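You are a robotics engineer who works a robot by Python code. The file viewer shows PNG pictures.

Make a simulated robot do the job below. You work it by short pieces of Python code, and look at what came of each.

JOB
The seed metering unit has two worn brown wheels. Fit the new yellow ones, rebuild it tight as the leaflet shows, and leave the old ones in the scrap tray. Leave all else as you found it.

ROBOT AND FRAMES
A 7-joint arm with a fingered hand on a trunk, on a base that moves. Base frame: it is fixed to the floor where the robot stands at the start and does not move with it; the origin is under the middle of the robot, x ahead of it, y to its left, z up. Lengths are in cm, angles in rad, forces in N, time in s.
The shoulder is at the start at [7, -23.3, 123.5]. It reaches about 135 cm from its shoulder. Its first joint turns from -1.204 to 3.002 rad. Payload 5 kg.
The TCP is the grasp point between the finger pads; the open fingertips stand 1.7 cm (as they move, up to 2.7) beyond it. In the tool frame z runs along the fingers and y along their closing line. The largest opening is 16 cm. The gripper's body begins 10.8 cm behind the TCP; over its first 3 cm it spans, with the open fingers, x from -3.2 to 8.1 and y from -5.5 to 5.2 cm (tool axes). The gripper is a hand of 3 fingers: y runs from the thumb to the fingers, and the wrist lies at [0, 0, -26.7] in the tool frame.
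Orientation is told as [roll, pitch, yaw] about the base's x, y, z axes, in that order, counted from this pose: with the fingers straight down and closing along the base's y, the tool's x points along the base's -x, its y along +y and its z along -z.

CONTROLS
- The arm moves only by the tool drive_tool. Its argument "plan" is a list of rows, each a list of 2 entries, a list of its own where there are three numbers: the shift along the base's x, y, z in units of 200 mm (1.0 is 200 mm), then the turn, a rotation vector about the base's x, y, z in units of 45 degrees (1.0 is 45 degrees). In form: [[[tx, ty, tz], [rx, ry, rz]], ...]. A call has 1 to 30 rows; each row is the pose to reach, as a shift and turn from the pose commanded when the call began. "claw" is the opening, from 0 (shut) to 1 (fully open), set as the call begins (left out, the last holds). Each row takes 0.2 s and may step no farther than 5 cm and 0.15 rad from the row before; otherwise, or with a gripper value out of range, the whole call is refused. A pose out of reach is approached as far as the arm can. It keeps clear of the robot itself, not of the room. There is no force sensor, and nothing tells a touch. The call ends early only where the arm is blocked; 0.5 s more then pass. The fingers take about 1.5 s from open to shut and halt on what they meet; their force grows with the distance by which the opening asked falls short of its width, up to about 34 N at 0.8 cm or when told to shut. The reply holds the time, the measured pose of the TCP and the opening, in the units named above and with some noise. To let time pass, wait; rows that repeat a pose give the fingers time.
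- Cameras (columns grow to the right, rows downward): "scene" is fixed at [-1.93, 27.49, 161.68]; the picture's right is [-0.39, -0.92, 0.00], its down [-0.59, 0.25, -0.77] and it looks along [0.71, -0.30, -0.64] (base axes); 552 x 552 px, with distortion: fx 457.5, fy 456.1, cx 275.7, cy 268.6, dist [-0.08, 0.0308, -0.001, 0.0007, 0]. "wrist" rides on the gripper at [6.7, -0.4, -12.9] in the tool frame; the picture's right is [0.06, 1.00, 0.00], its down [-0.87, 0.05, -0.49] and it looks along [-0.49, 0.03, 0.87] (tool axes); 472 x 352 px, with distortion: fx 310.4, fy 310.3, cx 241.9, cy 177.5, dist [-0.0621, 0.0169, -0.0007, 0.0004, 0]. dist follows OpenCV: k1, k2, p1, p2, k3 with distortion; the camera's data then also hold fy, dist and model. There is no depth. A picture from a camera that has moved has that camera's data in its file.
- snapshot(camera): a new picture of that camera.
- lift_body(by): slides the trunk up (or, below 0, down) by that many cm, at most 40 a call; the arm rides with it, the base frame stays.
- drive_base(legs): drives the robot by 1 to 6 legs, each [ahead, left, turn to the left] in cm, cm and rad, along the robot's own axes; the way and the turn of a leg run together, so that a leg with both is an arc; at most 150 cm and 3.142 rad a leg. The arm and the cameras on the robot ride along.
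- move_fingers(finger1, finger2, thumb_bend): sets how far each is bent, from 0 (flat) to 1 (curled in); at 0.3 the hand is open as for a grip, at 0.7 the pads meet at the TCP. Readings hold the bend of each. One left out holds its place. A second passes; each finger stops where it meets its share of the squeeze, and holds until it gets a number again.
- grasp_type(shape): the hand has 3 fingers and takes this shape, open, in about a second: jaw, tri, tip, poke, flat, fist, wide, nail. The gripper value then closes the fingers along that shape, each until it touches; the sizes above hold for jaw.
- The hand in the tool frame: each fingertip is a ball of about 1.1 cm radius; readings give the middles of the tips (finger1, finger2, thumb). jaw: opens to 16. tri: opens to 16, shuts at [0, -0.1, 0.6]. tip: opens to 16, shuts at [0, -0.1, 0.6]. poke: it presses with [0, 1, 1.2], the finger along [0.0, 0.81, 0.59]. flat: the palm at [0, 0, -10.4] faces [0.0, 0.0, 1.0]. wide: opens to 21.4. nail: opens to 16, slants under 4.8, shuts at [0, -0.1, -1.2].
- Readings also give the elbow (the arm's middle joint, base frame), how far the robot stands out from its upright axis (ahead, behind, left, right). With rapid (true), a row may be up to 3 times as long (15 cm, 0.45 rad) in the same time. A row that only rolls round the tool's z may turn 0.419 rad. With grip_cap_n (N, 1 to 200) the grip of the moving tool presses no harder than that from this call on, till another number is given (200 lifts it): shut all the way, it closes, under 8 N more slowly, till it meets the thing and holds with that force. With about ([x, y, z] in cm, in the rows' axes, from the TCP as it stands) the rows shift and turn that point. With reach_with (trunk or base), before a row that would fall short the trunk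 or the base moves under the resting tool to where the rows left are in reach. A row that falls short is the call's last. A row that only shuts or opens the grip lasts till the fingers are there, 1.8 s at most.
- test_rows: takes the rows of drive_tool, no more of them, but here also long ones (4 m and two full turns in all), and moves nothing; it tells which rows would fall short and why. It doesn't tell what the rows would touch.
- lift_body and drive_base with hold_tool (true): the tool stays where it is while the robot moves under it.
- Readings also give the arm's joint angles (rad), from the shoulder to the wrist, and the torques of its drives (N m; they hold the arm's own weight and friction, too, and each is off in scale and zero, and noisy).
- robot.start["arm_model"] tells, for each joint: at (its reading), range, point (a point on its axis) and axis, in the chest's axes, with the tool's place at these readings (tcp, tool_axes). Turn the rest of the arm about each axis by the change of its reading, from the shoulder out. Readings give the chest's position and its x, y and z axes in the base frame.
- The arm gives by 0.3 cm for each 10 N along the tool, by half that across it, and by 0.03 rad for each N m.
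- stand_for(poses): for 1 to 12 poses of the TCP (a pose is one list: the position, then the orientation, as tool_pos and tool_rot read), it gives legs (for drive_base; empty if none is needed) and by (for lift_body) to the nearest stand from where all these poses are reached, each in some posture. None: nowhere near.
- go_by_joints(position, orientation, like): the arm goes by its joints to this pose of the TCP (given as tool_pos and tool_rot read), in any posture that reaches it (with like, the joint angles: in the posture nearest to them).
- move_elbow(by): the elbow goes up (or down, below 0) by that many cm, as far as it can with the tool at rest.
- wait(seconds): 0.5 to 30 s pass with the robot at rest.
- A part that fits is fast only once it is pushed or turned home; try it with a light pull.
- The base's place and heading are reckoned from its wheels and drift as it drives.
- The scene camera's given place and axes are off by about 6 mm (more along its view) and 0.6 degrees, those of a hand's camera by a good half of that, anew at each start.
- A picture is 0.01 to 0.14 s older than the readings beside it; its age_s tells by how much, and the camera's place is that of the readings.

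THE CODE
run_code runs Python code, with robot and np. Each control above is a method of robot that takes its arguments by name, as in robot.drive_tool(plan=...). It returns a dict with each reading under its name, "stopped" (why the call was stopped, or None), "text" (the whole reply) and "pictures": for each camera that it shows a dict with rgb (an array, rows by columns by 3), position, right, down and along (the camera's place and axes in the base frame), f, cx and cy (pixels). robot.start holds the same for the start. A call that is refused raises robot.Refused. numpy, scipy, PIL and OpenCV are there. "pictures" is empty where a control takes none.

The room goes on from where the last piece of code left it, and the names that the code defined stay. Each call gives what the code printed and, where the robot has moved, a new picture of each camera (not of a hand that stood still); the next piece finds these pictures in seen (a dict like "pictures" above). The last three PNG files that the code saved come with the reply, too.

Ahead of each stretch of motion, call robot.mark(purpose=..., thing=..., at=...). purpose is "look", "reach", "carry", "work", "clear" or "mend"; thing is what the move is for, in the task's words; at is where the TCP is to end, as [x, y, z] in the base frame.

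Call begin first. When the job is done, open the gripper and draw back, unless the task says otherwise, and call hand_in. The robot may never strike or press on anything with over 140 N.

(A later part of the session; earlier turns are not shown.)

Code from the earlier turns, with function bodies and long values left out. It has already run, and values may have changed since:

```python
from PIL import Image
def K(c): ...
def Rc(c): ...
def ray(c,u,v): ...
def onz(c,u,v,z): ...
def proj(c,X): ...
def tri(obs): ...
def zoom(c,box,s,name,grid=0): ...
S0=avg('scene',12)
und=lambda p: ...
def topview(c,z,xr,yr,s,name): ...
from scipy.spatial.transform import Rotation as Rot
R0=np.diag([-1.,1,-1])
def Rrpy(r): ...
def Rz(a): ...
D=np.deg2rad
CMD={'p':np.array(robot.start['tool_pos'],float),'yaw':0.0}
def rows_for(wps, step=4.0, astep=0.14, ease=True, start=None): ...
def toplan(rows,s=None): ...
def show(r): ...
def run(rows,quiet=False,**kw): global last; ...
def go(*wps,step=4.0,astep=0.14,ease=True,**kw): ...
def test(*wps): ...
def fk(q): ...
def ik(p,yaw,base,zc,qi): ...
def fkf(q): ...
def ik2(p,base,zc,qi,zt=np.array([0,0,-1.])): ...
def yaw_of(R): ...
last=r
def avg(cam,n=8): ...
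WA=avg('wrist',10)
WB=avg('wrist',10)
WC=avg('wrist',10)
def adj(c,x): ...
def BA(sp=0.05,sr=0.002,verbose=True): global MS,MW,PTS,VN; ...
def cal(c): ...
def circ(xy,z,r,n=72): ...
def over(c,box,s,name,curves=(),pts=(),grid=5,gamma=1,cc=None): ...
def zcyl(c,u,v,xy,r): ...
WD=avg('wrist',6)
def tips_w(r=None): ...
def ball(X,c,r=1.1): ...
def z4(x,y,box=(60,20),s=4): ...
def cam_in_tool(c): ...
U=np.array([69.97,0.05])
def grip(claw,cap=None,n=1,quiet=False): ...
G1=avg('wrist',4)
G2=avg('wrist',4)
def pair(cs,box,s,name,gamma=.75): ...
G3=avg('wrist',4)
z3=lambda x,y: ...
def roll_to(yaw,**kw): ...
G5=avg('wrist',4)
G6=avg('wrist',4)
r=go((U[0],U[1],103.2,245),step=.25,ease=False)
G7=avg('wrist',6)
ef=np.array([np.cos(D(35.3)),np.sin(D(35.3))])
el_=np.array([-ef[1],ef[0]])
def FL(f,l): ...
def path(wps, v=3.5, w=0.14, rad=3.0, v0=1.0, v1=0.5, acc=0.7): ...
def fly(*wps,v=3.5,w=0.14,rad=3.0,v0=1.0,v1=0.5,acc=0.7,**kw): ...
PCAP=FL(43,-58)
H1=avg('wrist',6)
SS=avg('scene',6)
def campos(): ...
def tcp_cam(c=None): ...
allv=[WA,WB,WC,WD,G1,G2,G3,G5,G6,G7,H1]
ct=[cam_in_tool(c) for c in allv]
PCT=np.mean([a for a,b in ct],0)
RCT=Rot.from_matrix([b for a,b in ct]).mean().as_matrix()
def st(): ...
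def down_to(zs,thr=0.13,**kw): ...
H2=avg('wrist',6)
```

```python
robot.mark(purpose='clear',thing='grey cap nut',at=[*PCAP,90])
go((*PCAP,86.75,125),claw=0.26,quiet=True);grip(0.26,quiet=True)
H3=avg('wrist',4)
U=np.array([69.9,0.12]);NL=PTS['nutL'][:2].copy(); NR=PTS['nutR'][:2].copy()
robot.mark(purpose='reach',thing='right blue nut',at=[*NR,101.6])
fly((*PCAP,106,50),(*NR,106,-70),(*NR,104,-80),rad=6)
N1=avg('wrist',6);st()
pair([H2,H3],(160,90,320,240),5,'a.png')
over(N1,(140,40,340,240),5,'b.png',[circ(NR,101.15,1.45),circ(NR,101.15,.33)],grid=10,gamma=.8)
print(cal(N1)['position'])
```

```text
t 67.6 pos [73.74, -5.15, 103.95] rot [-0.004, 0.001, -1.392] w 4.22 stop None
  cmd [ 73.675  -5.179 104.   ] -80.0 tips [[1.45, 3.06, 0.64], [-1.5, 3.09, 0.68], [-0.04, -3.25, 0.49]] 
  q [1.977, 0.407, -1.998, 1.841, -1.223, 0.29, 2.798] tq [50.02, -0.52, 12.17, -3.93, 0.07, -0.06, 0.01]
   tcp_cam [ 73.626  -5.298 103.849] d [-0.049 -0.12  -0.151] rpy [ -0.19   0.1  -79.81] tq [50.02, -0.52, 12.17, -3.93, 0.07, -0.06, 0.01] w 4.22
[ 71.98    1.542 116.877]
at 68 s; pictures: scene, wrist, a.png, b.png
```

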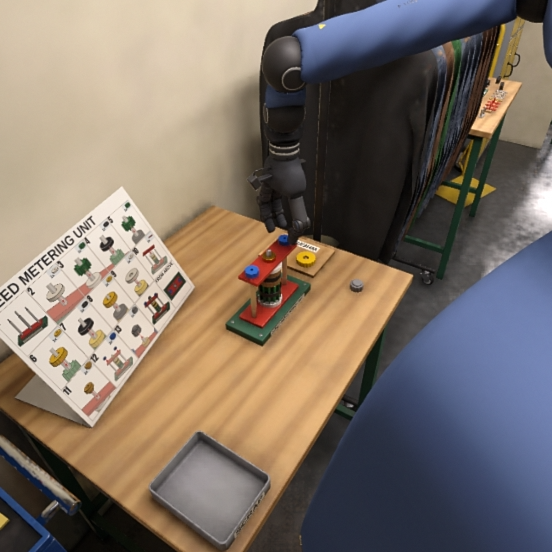

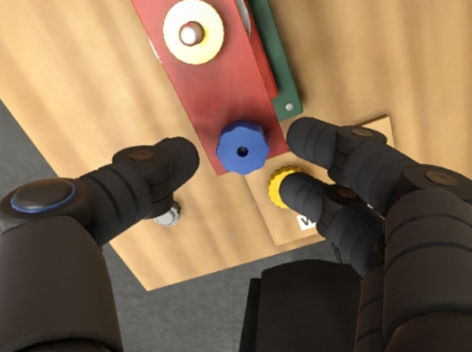

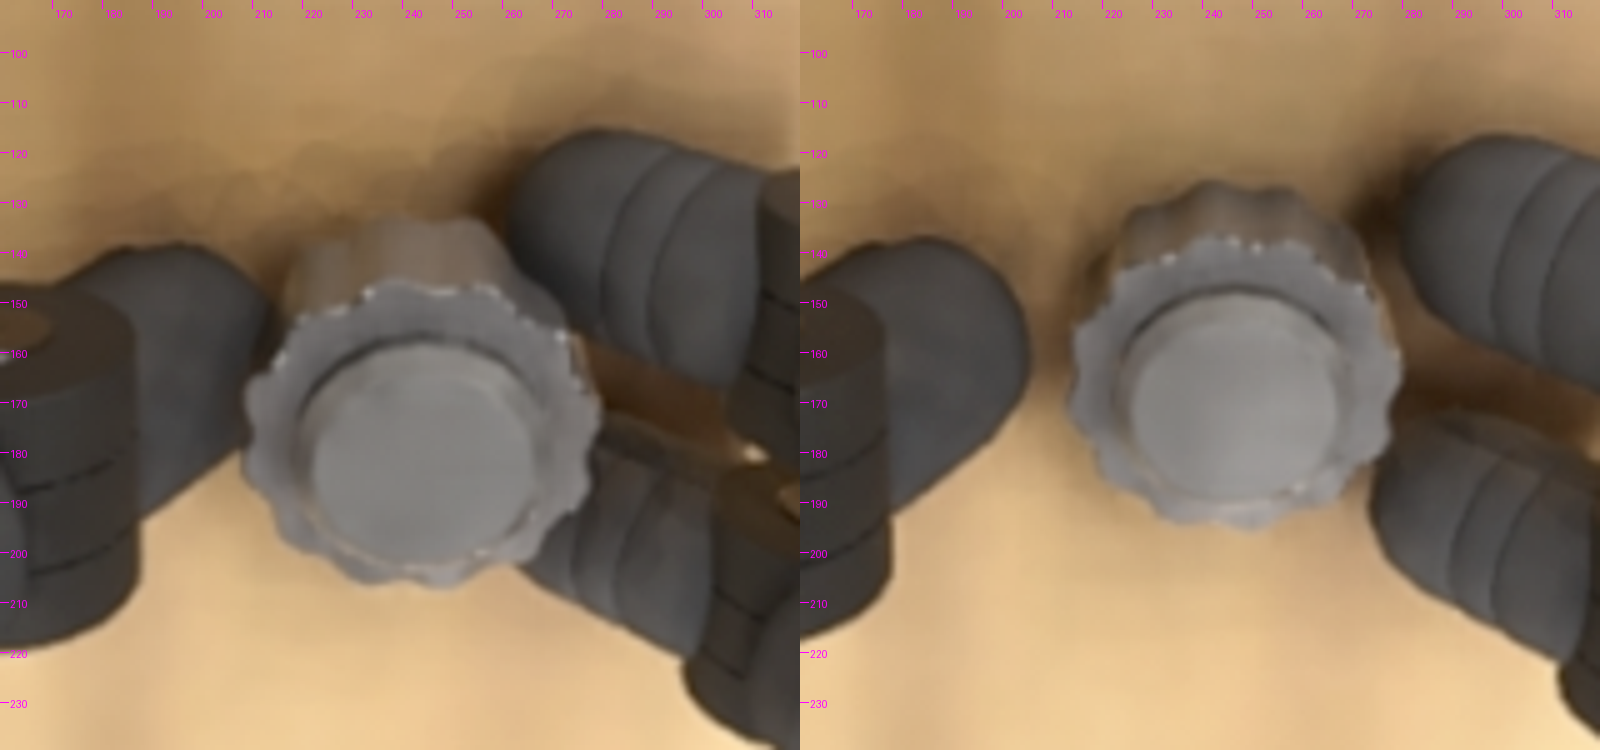

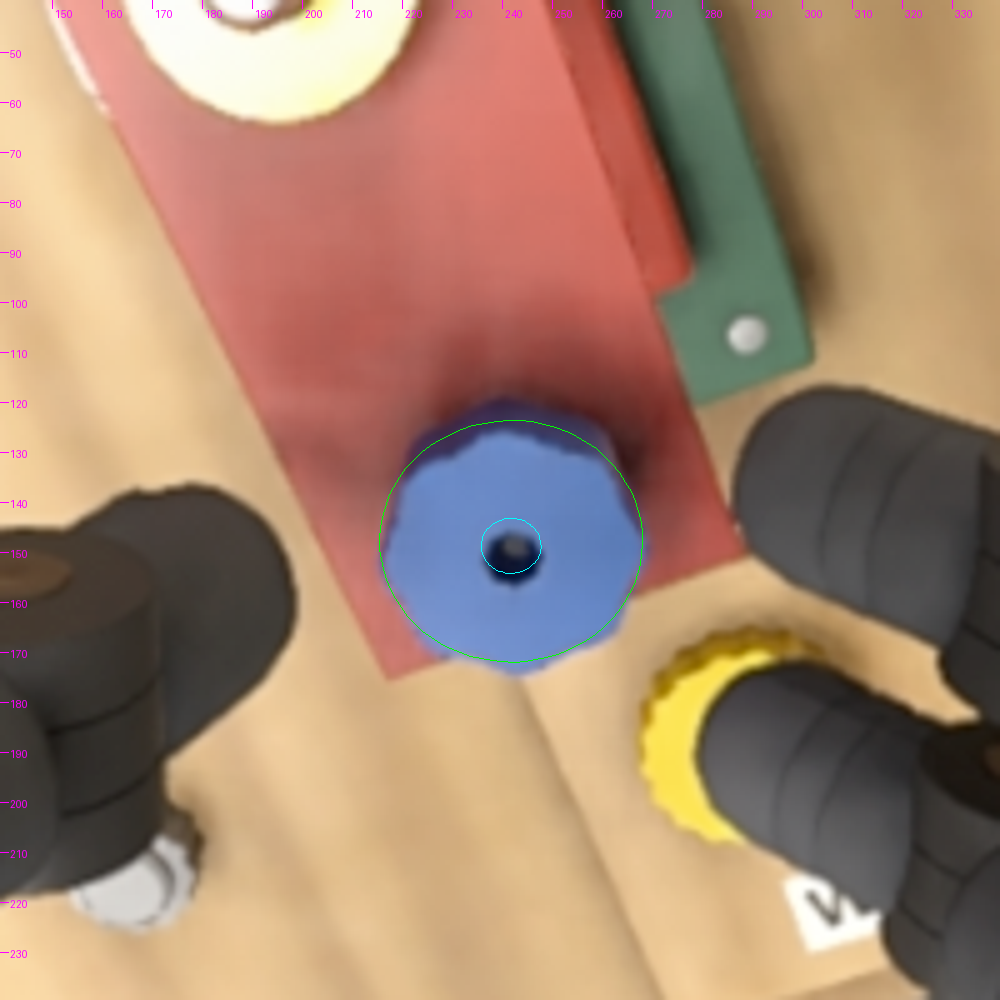

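```python
def tipsw_c(c):
    p,R=tcp_cam(c); return p+np.array(c['last']['fingertips'])@R.T
ims=[]
for c,box in ((WC,(0,100,472,240)),(WD,(0,100,472,240)),(H3,(0,100,472,240))):
    ims.append(np.array(over(c,box,3,'a.png',[ball(X,cal(c)) for X in tipsw_c(c)],grid=20,gamma=.55)))
Image.fromarray(np.vstack(ims)).save('a.png')
SS2=avg('scene',8)
over(SS2,(240,170,330,270),11,'b.png',[ball(X,cal(SS2)) for X in tipsw_c(N1)],gamma=.6)
over(SS,(320,240,390,310),12,'c.png',[ball(X,cal(SS)) for X in tipsw_c(H1)],gamma=.6)
print(tri([(cal(H3),246.3,171.5),(cal(N1),164.5,217),(cal(SS2),357,283)]))
print(tri([(cal(H3),246.3,171.5),(cal(N1),164.5,217)]))
```

```text
(array([ 68.157, -22.575,  86.126]), [0.11, 0.12, 0.14])
(array([ 68.248, -22.526,  86.312]), [0.03, 0.03])
at 68 s; pictures: a.png, b.png, c.png
```

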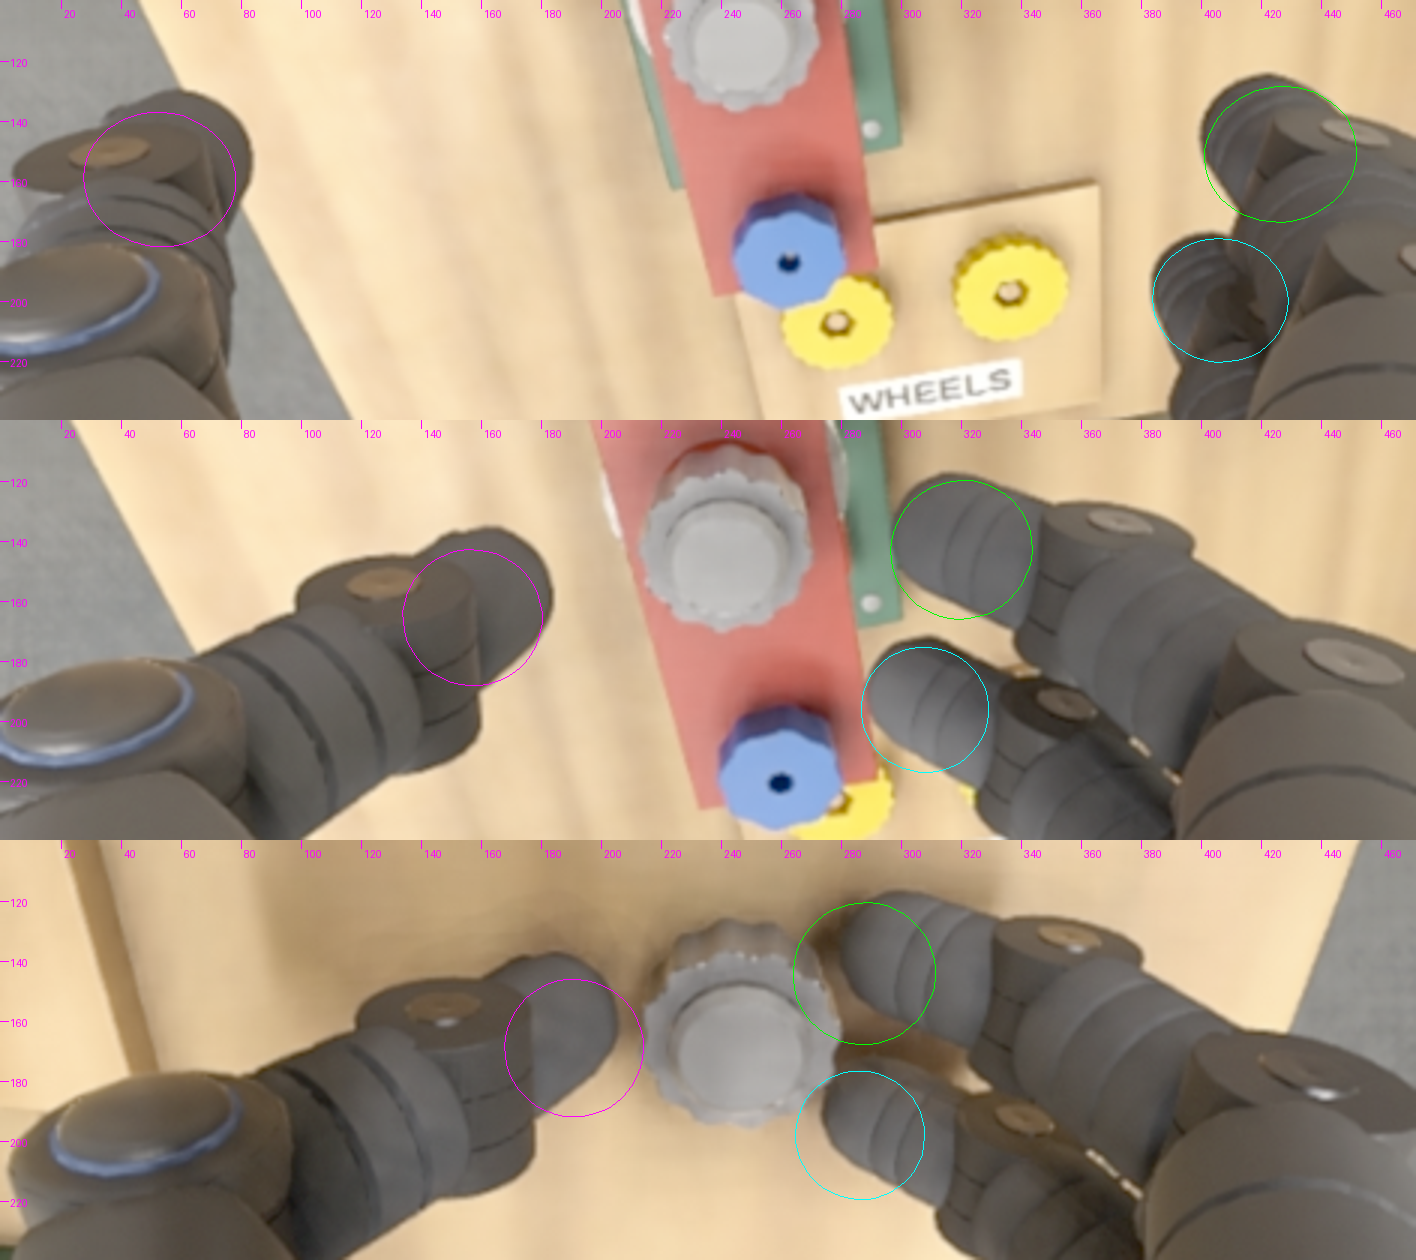

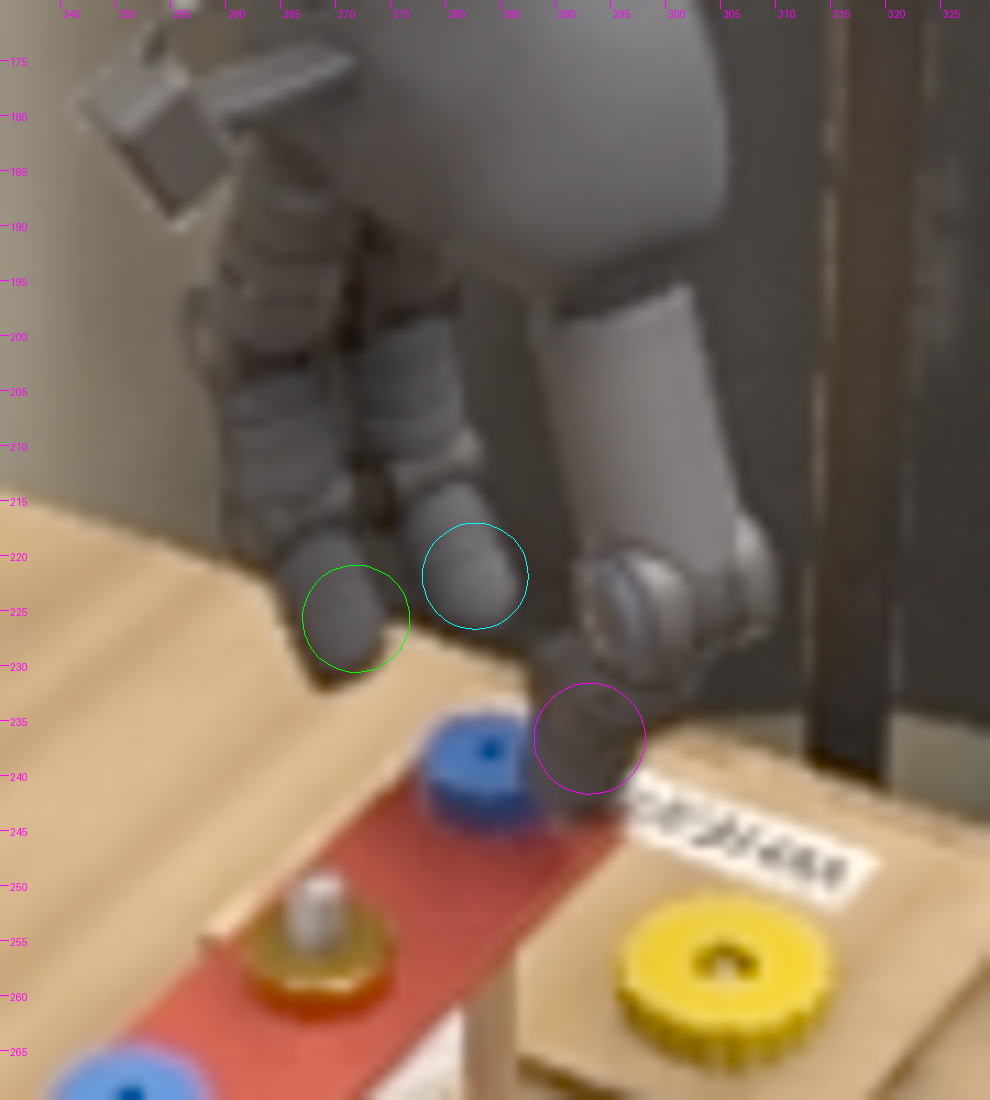

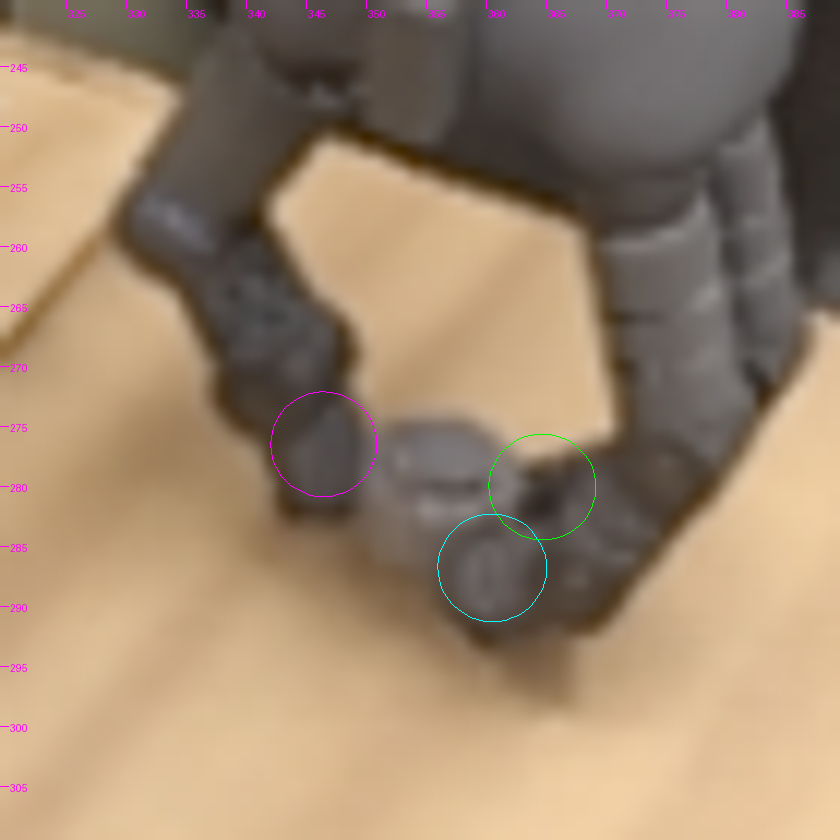

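```python
print(onz(cal(N1),242.3,151.3,101.15))
NR=np.array([73.68,-5.22])
go((*NR,102.05,-80),step=.8,quiet=True);st()
grip(0.0);st()
N2=avg('wrist',4);SS=avg('scene',8)
zoom((255*(N2['rgb']/255.)**.7).astype(np.uint8),(160,90,320,240),6,'a.png',10)
zoom((255*(SS['rgb']/255.)**.6).astype(np.uint8),(250,200,320,270),13,'b.png',5)
```

```text
[ 73.742  -5.322 101.15 ]
   tcp_cam [ 73.506  -5.241 102.044] d [-0.174 -0.021 -0.006] rpy [ -0.27   0.13 -79.71] tq [50.91, -0.56, 12.34, -3.85, 0.05, -0.15, -0.06] w 4.22
t 70.5 pos [73.67, -5.3, 102.12] rot [-0.002, -0.001, -1.395] w 2.18 stop None
  cmd [ 73.68  -5.22 102.05] -80.0 tips [[1.49, 2.44, 0.61], [-1.43, 2.08, 0.84], [0.04, -2.62, 0.54]] 
  q [1.953, 0.407, -2.005, 1.841, -1.216, 0.26, 2.8] tq [48.97, -1.69, 12.28, -1.44, 1.13, 1.95, -0.08]
   tcp_cam [ 73.587  -5.433 102.15 ] d [-0.093 -0.213  0.1  ] rpy [ -0.07  -0.15 -79.94] tq [48.97, -1.69, 12.28, -1.44, 1.13, 1.95, -0.08] w 2.18
at 70 s; pictures: scene, wrist, a.png, b.png
```

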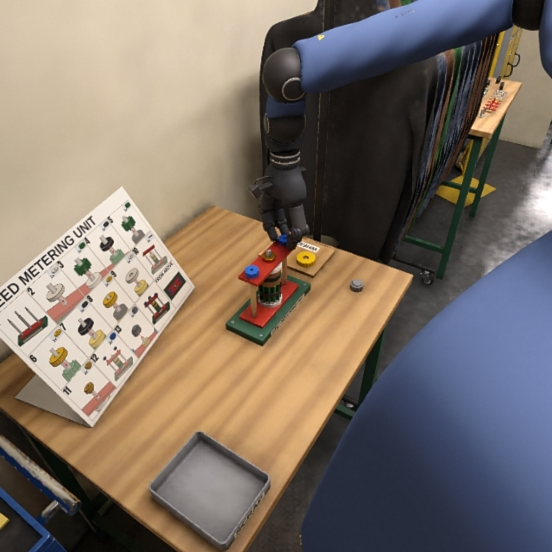

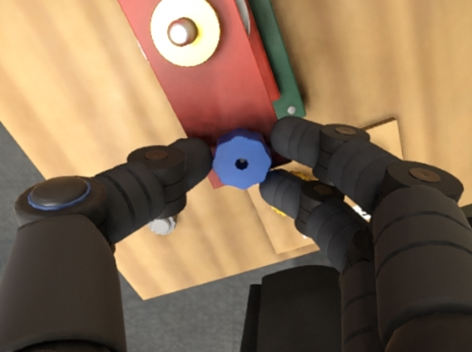

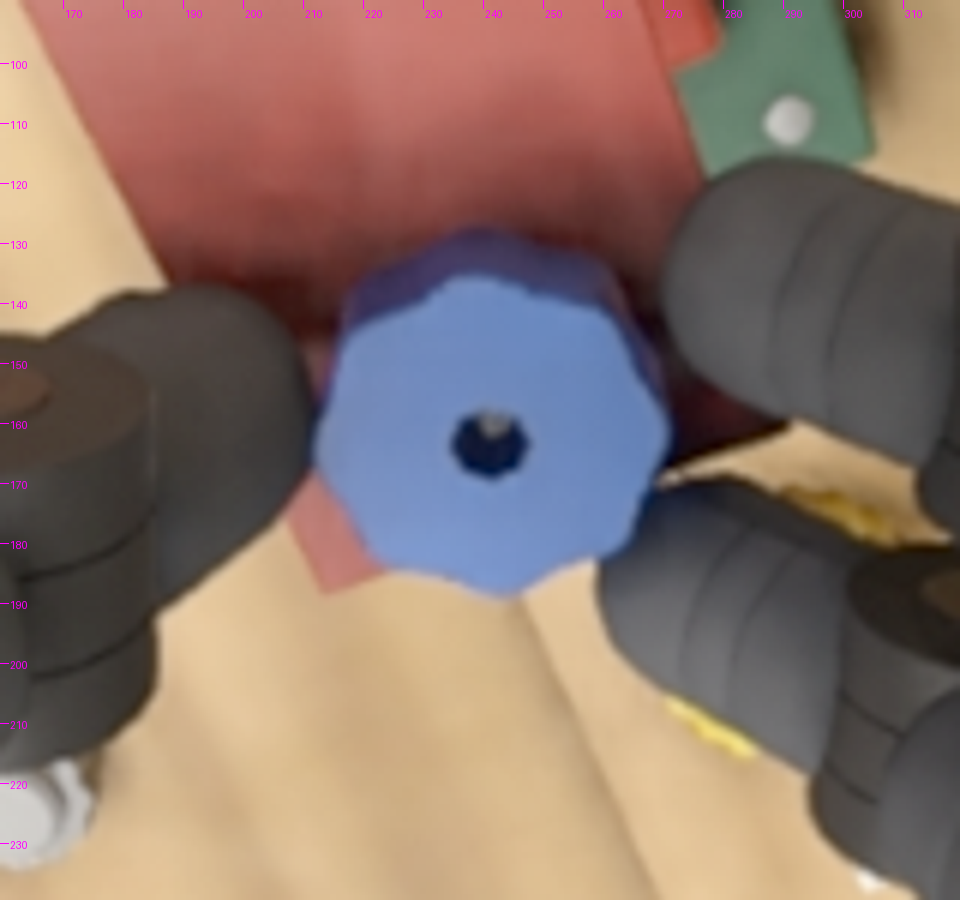

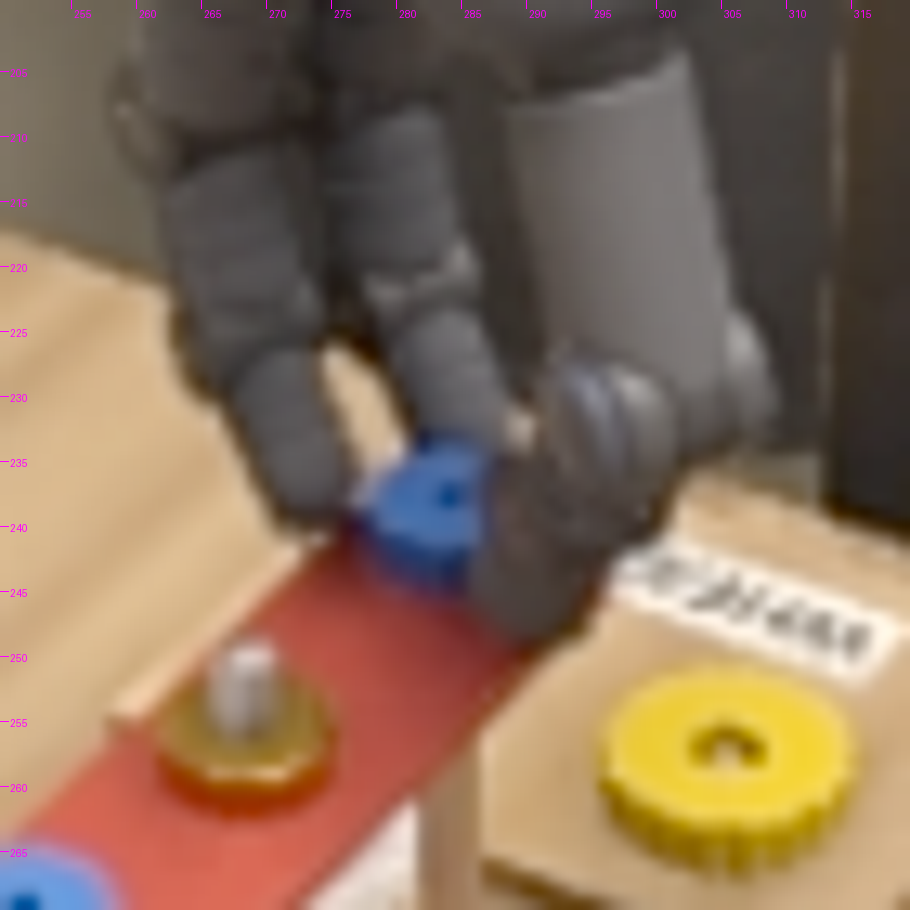

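```python
robot.mark(purpose='mend',thing='right blue nut: grip a little higher',at=[*NR,102.25])
grip(0.22,quiet=True)
go((*NR,102.25,-80),quiet=True)
grip(0.0);st()
N2=avg('wrist',4);SS=avg('scene',8)
zoom((255*(N2['rgb']/255.)**.7).astype(np.uint8),(160,90,320,240),6,'a.png',10)
zoom((255*(SS['rgb']/255.)**.6).astype(np.uint8),(250,200,320,270),13,'b.png',5)
```

```text
t 73.1 pos [73.71, -5.3, 102.06] rot [-0.004, 0.002, -1.395] w 1.93 stop None
  cmd [ 73.68  -5.22 102.25] -80.0 tips [[1.53, 1.66, 0.64], [-1.47, 1.87, 0.59], [-0.02, -2.33, 0.44]] 
  q [1.953, 0.407, -2.004, 1.841, -1.216, 0.264, 2.8] tq [51.26, -0.38, 11.39, -4.04, 0.31, -0.51, 0.01]
   tcp_cam [ 73.649  -5.221 102.173] d [-0.031 -0.001 -0.077] rpy [ -0.22   0.06 -79.9 ] tq [51.26, -0.38, 11.39, -4.04, 0.31, -0.51, 0.01] w 1.93
at 73 s; pictures: scene, wrist, a.png, b.png
```

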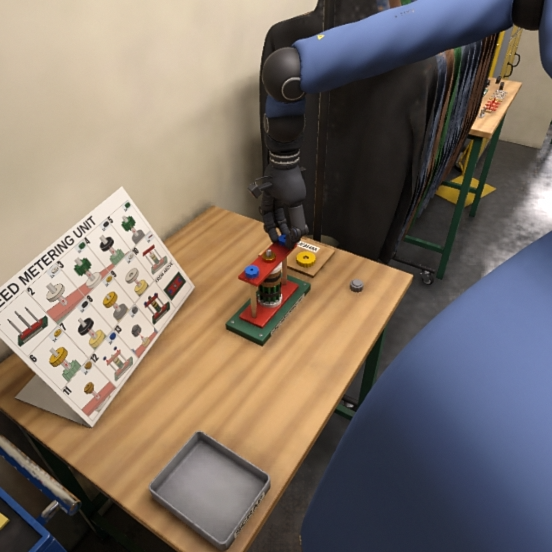

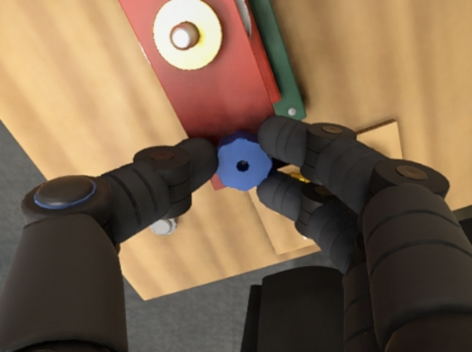

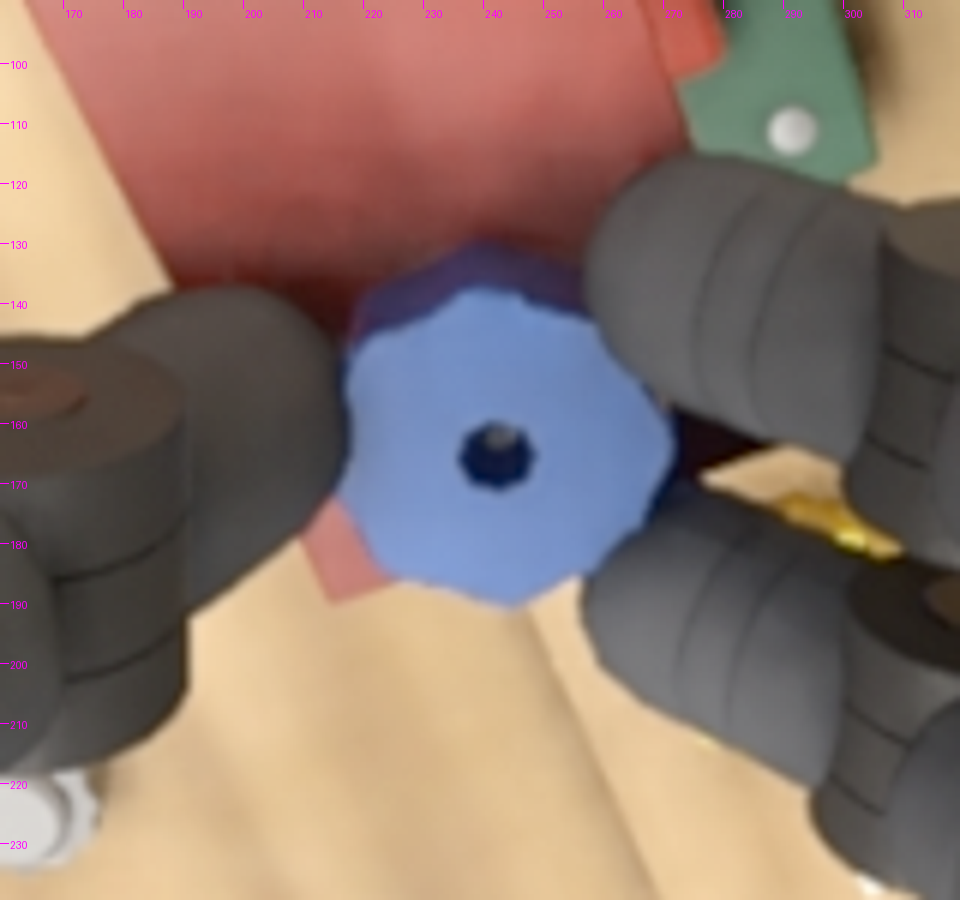

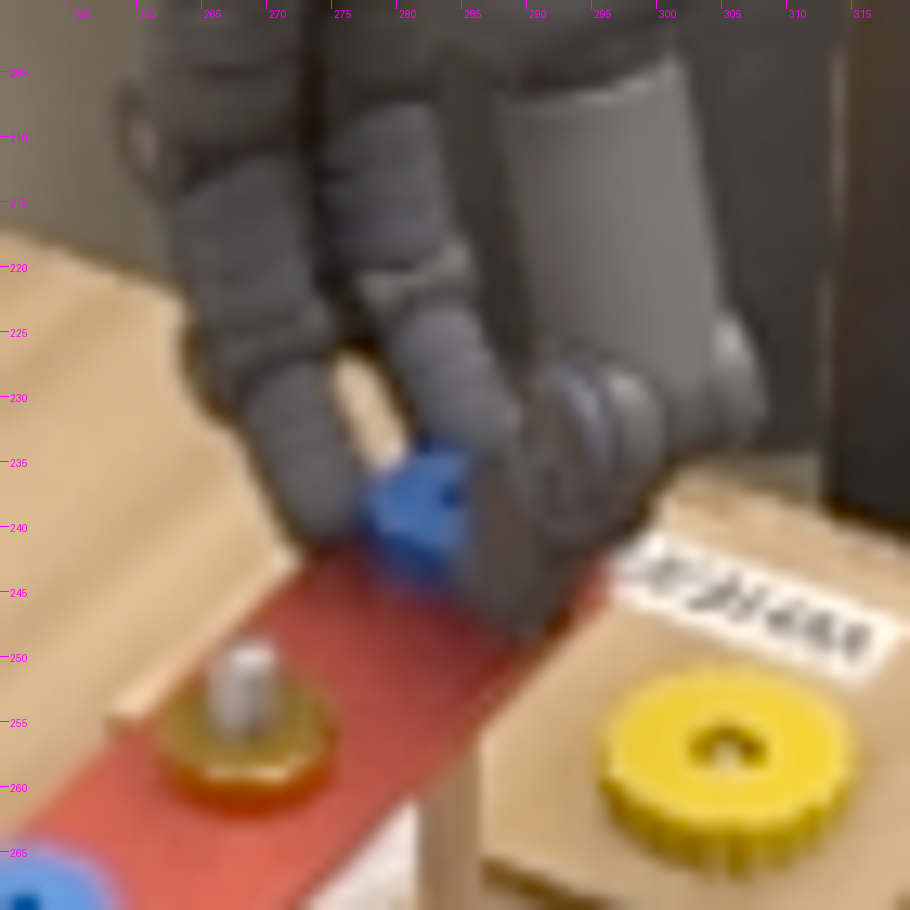

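```python
robot.mark(purpose='work',thing='right blue nut: unscrew',at=[*NR,102.5])
go((*NR,102.3,10),astep=0.148);st()
N3=avg('wrist',4)
pair([N2,N3],(160,90,320,240),5,'a.png')
```

```text
t 76.1 pos [73.62, -5.37, 102.27] rot [-0.003, 0.002, 0.177] w 1.89 stop None
  cmd [ 73.68  -5.22 102.3 ] 10.0 tips [[1.53, 1.55, 0.46], [-1.46, 1.79, 0.62], [-0.01, -2.21, 0.47]] 
  q [2.065, 0.351, -2.175, 1.859, -1.047, 0.326, 1.278] tq [53.0, -2.04, 13.38, -4.81, 2.57, -0.12, -0.08]
   tcp_cam [ 73.711  -5.379 102.101] d [ 0.031 -0.159 -0.199] rpy [-0.15  0.09 10.09] tq [53.0, -2.04, 13.38, -4.81, 2.57, -0.12, -0.08] w 1.89
at 76 s; pictures: scene, wrist, a.png
```

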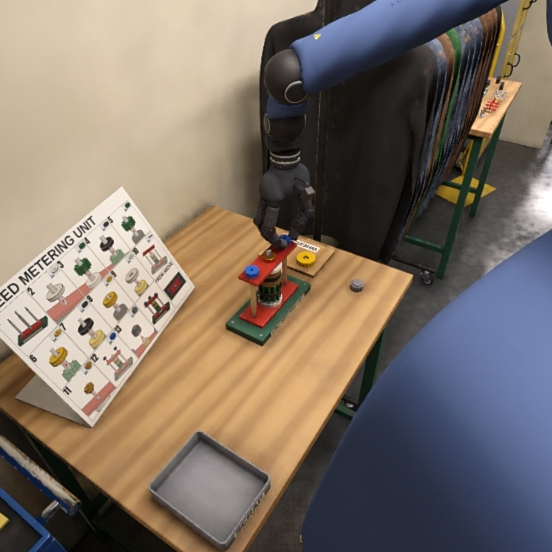

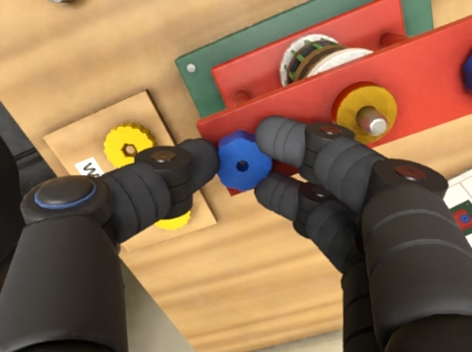

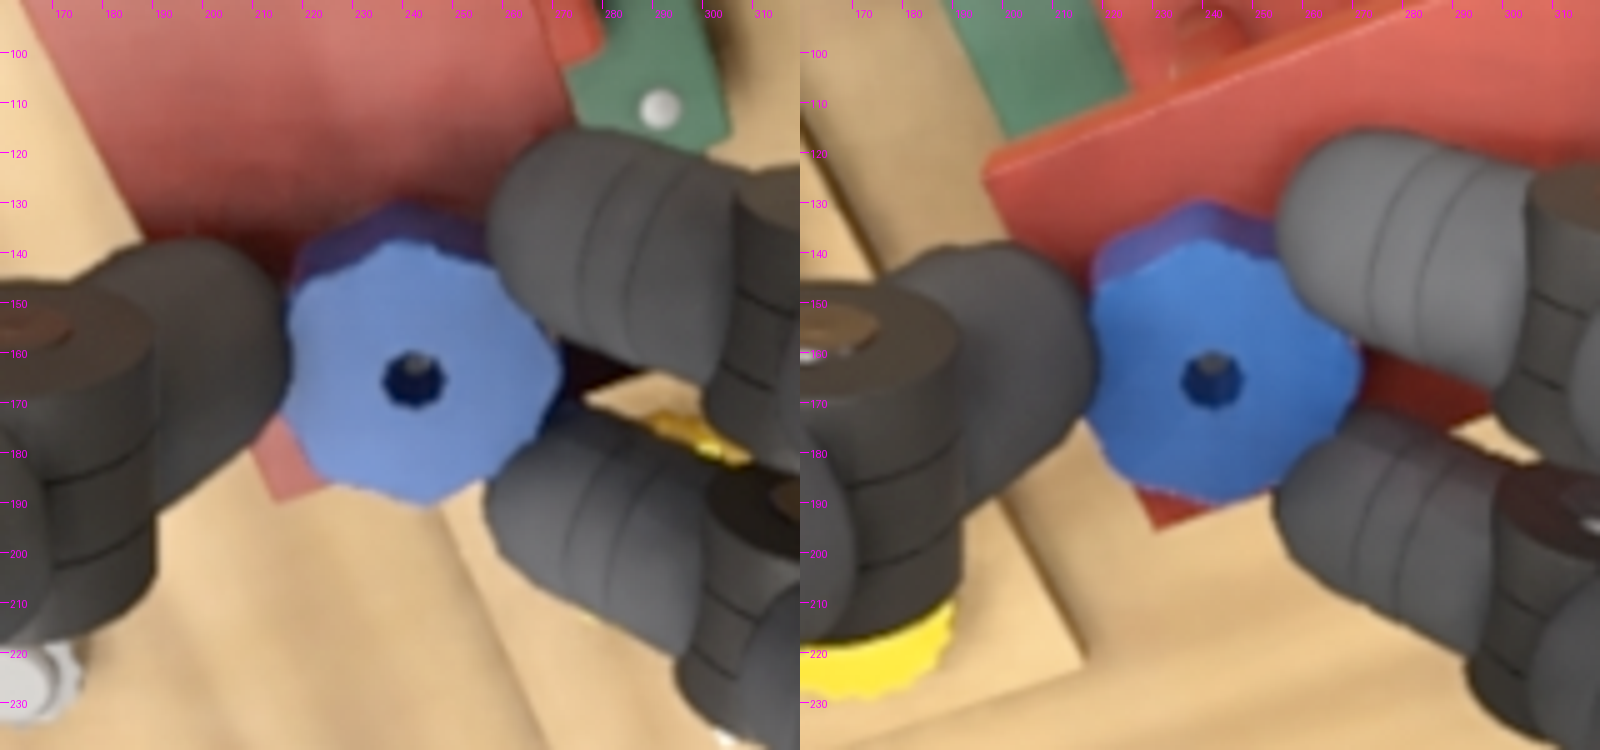

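```python
go((*NR,102.35,255),astep=0.148);st()
N4=avg('wrist',4)
pair([N2,N4],(160,90,320,240),5,'a.png')
```

```text
t 82.9 pos [73.63, -5.25, 102.34] rot [-0.001, 0.003, -1.833] w 1.9 stop None
  cmd [ 73.68  -5.22 102.35] 255.0 tips [[1.53, 1.62, 0.63], [-1.46, 1.79, 0.62], [-0.01, -2.26, 0.39]] 
  q [2.157, 0.288, -2.316, 1.874, -0.885, 0.377, -2.944] tq [49.98, 1.45, 8.95, -4.18, -0.46, 1.38, 0.13]
   tcp_cam [ 73.602  -5.174 102.169] d [-0.078  0.046 -0.181] rpy [  -0.26    0.09 -104.95] tq [49.98, 1.45, 8.95, -4.18, -0.46, 1.38, 0.13] w 1.9
at 83 s; pictures: scene, wrist, a.png
```

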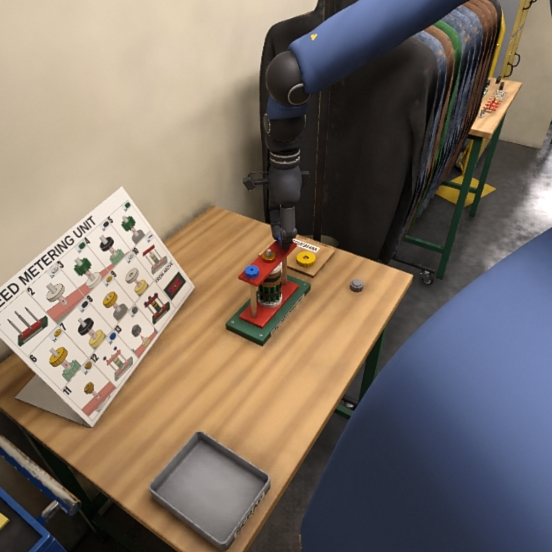

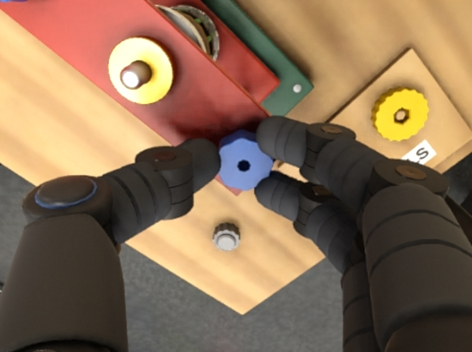

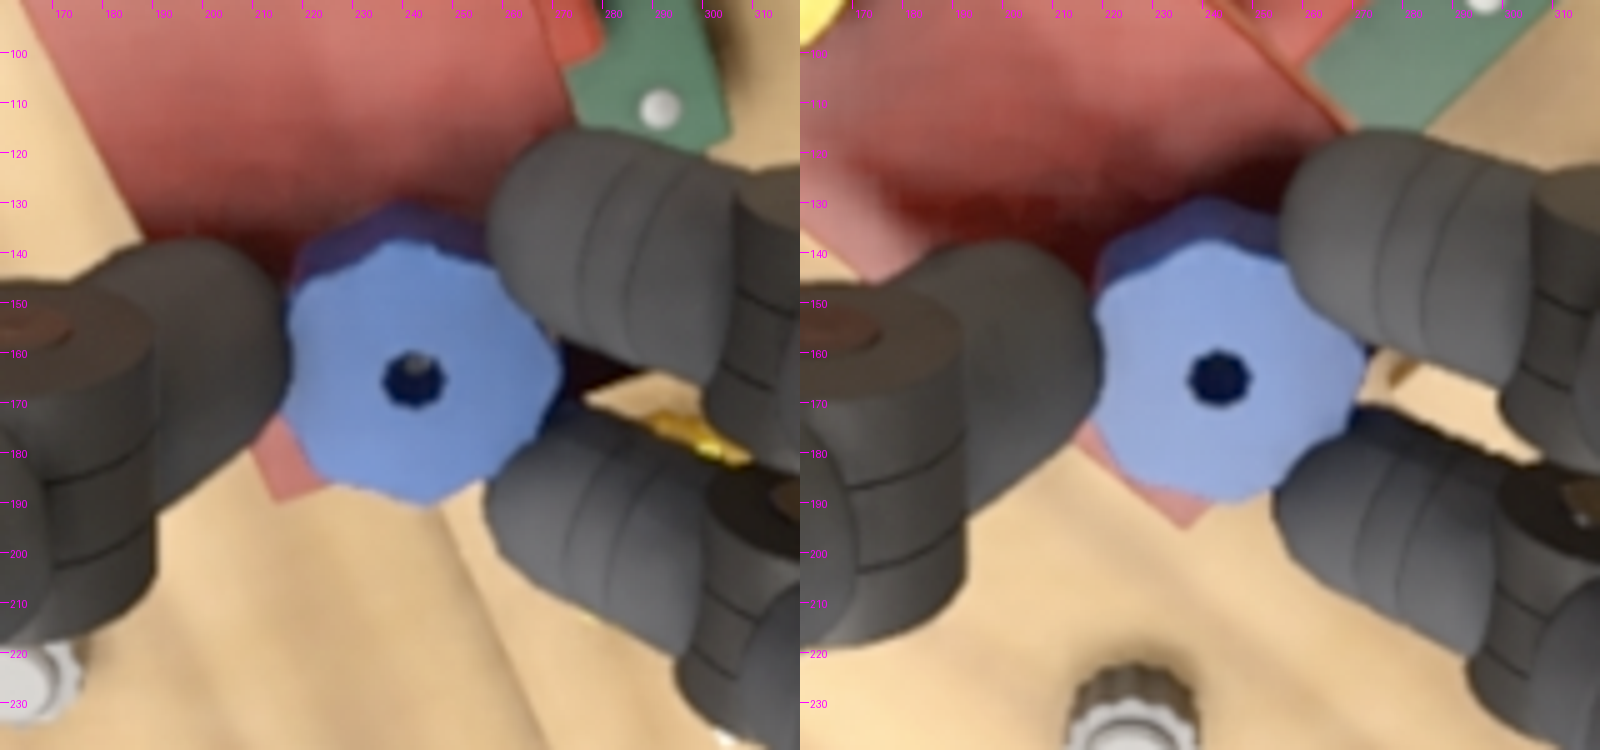

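```python
grip(0.23,n=2,quiet=True)
roll_to(-80,quiet=True)
go((*NR,102.28,-80),quiet=True)
grip(0.0);st()
N5=avg('wrist',4)
go((*NR,102.45,250),astep=0.148);st()
N6=avg('wrist',4)
go((*NR,102.85,250),step=.2,ease=False,quiet=True);st()
N7=avg('wrist',4)
pair([N5,N6,N7],(180,110,300,220),4,'a.png')
```

```text
t 90.3 pos [73.69, -5.09, 102.36] rot [0.001, 0.001, -1.394] w 2.09 stop None
  cmd [ 73.68  -5.22 102.28] -80.0 tips [[1.47, 1.64, 0.72], [-1.51, 2.22, 0.74], [-0.02, -2.66, 0.48]] 
  q [1.916, 0.421, -1.943, 1.834, -1.272, 0.241, 2.787] tq [50.52, -0.13, 11.41, -2.69, -0.07, 0.46, -0.14]
   tcp_cam [ 73.658  -5.179 102.349] d [-0.022  0.041  0.069] rpy [ -0.07   0.02 -80.04] tq [50.52, -0.13, 11.41, -2.69, -0.07, 0.46, -0.14] w 2.09
t 99.2 pos [73.71, -5.12, 102.38] rot [0.003, 0.008, -1.918] w 1.96 stop None
  cmd [ 73.68  -5.22 102.45] 250.0 tips [[1.41, 1.48, 0.52], [-1.55, 1.94, 0.59], [0.01, -2.17, 0.4]] 
  q [2.138, 0.305, -2.281, 1.873, -0.922, 0.363, -2.871] tq [48.74, 1.42, 7.86, -3.98, -1.81, 1.28, -0.25]
   tcp_cam [ 73.804  -5.075 102.338] d [ 0.124  0.145 -0.112] rpy [   0.04    0.38 -109.81] tq [48.74, 1.42, 7.86, -3.98, -1.81, 1.28, -0.25] w 1.96
   tcp_cam [ 73.693  -5.12  102.465] d [ 0.013  0.1   -0.385] rpy [  -0.04    0.23 -109.85] tq [55.85, 1.9, 9.98, -4.53, -1.13, 1.12, 0.0] w 1.95
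at 100 s; pictures: scene, wrist, a.png
```

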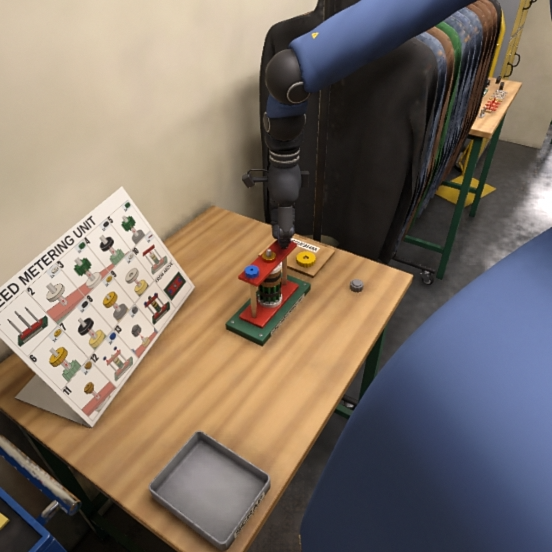

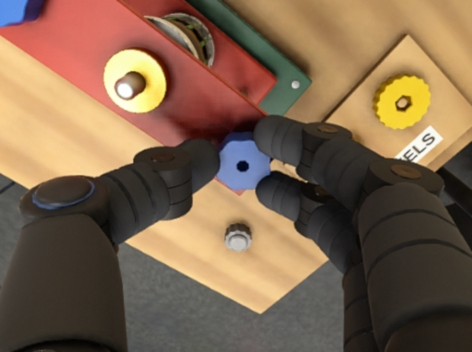

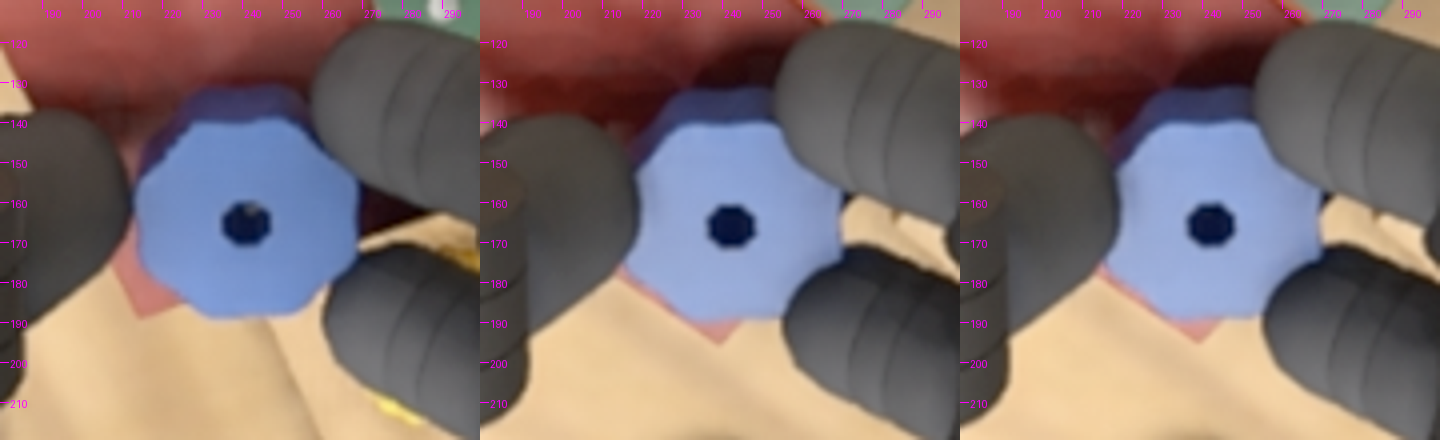

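```python
run([np.r_[NR,102.45,CMD['yaw']]]*3,claw=0.23,quiet=True)
roll_to(-80,quiet=True)
grip(0.0);st()
N8=avg('wrist',4)
go((*NR,102.65,85),astep=0.148,quiet=True);st()
go((*NR,102.85,250),astep=0.148,quiet=True);st()
N9=avg('wrist',4)
pair([N8,N9],(180,110,300,220),6,'a.png')
```

```text
t 106.1 pos [73.69, -5.25, 102.58] rot [-0.004, 0.002, -1.398] w 2.15 stop None
  cmd [ 73.68  -5.22 102.45] -80.0 tips [[1.49, 1.73, 0.73], [-1.51, 2.05, 0.63], [0.01, -2.64, 0.47]] 
  q [1.943, 0.41, -1.983, 1.836, -1.236, 0.258, 2.796] tq [50.05, 0.36, 10.45, -2.89, -0.14, 0.4, -0.09]
   tcp_cam [ 73.673  -5.258 102.51 ] d [-0.007 -0.038  0.06 ] rpy [ -0.13  -0.07 -79.99] tq [50.05, 0.36, 10.45, -2.89, -0.14, 0.4, -0.09] w 2.15
   tcp_cam [ 73.727  -5.372 102.532] d [ 0.047 -0.152 -0.118] rpy [-0.11  0.07 85.03] tq [48.7, -3.04, 13.23, -3.54, 2.58, 2.23, -0.03] w 2.06
   tcp_cam [ 73.744  -5.116 102.627] d [ 0.064  0.104 -0.223] rpy [  -0.13    0.21 -109.91] tq [51.04, 1.87, 9.67, -5.18, -0.28, 0.86, -0.22] w 1.96
at 116 s; pictures: scene, wrist, a.png
```

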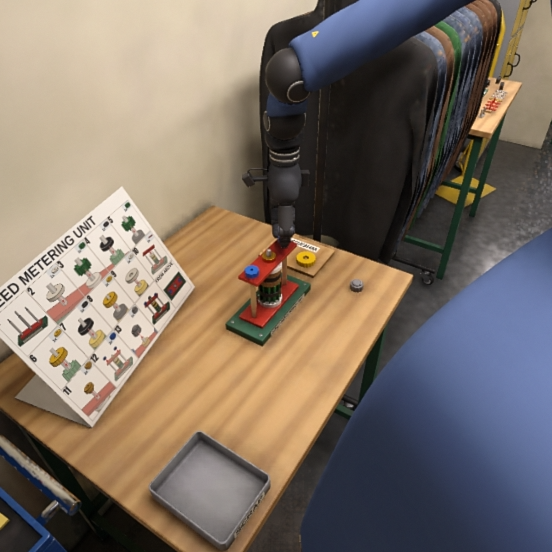

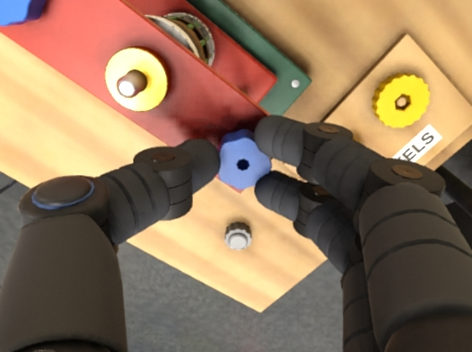

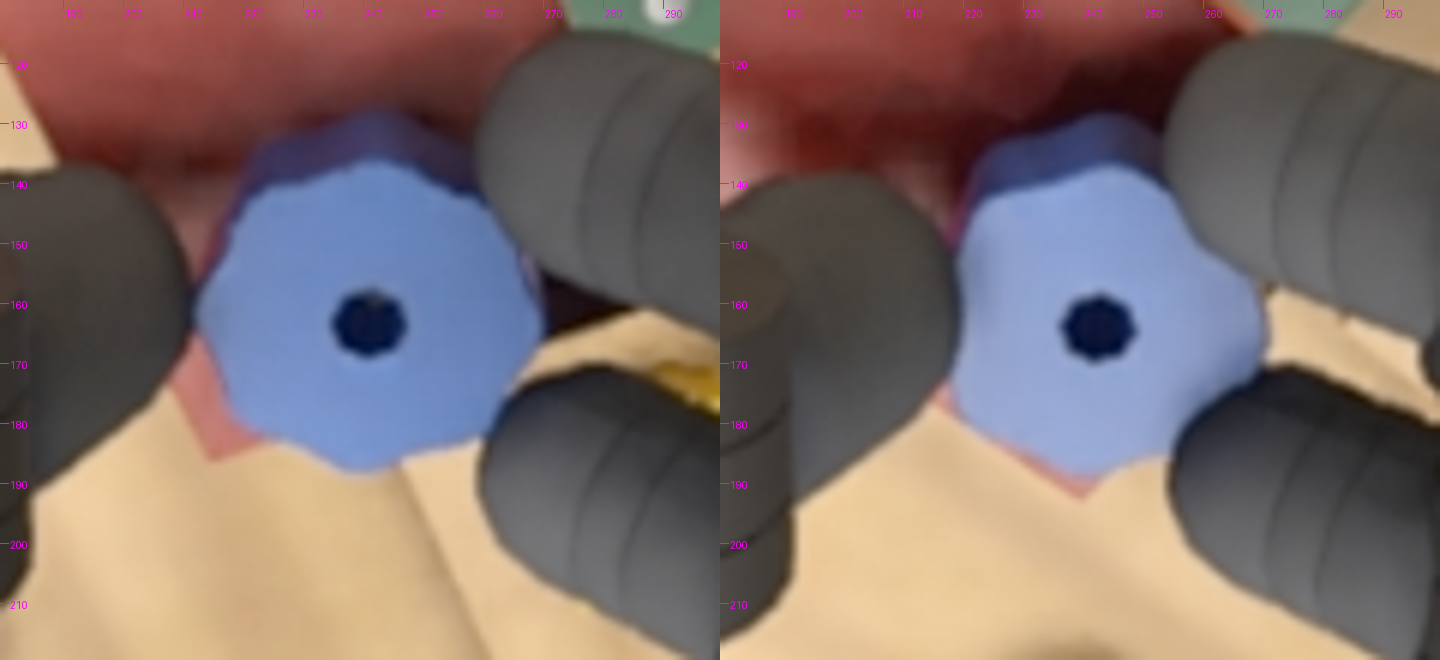

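```python
run([np.r_[NR,103.1,CMD['yaw']]]*2,quiet=True);st()
N10=avg('wrist',4)
SS=avg('scene',8)
pair([N6,N9,N10],(180,110,300,220),4,'a.png')
pair([S0,SS],(260,215,310,265),14,'b.png',gamma=.6)
```

```text
tcp_cam [ 73.627  -5.187 102.684] d [-0.053  0.033 -0.416] rpy [  -0.08    0.23 -109.82] tq [54.84, 2.61, 10.94, -5.85, -0.88, 0.55, -0.14] w 1.95
at 116 s; pictures: scene, wrist, a.png, b.png
```

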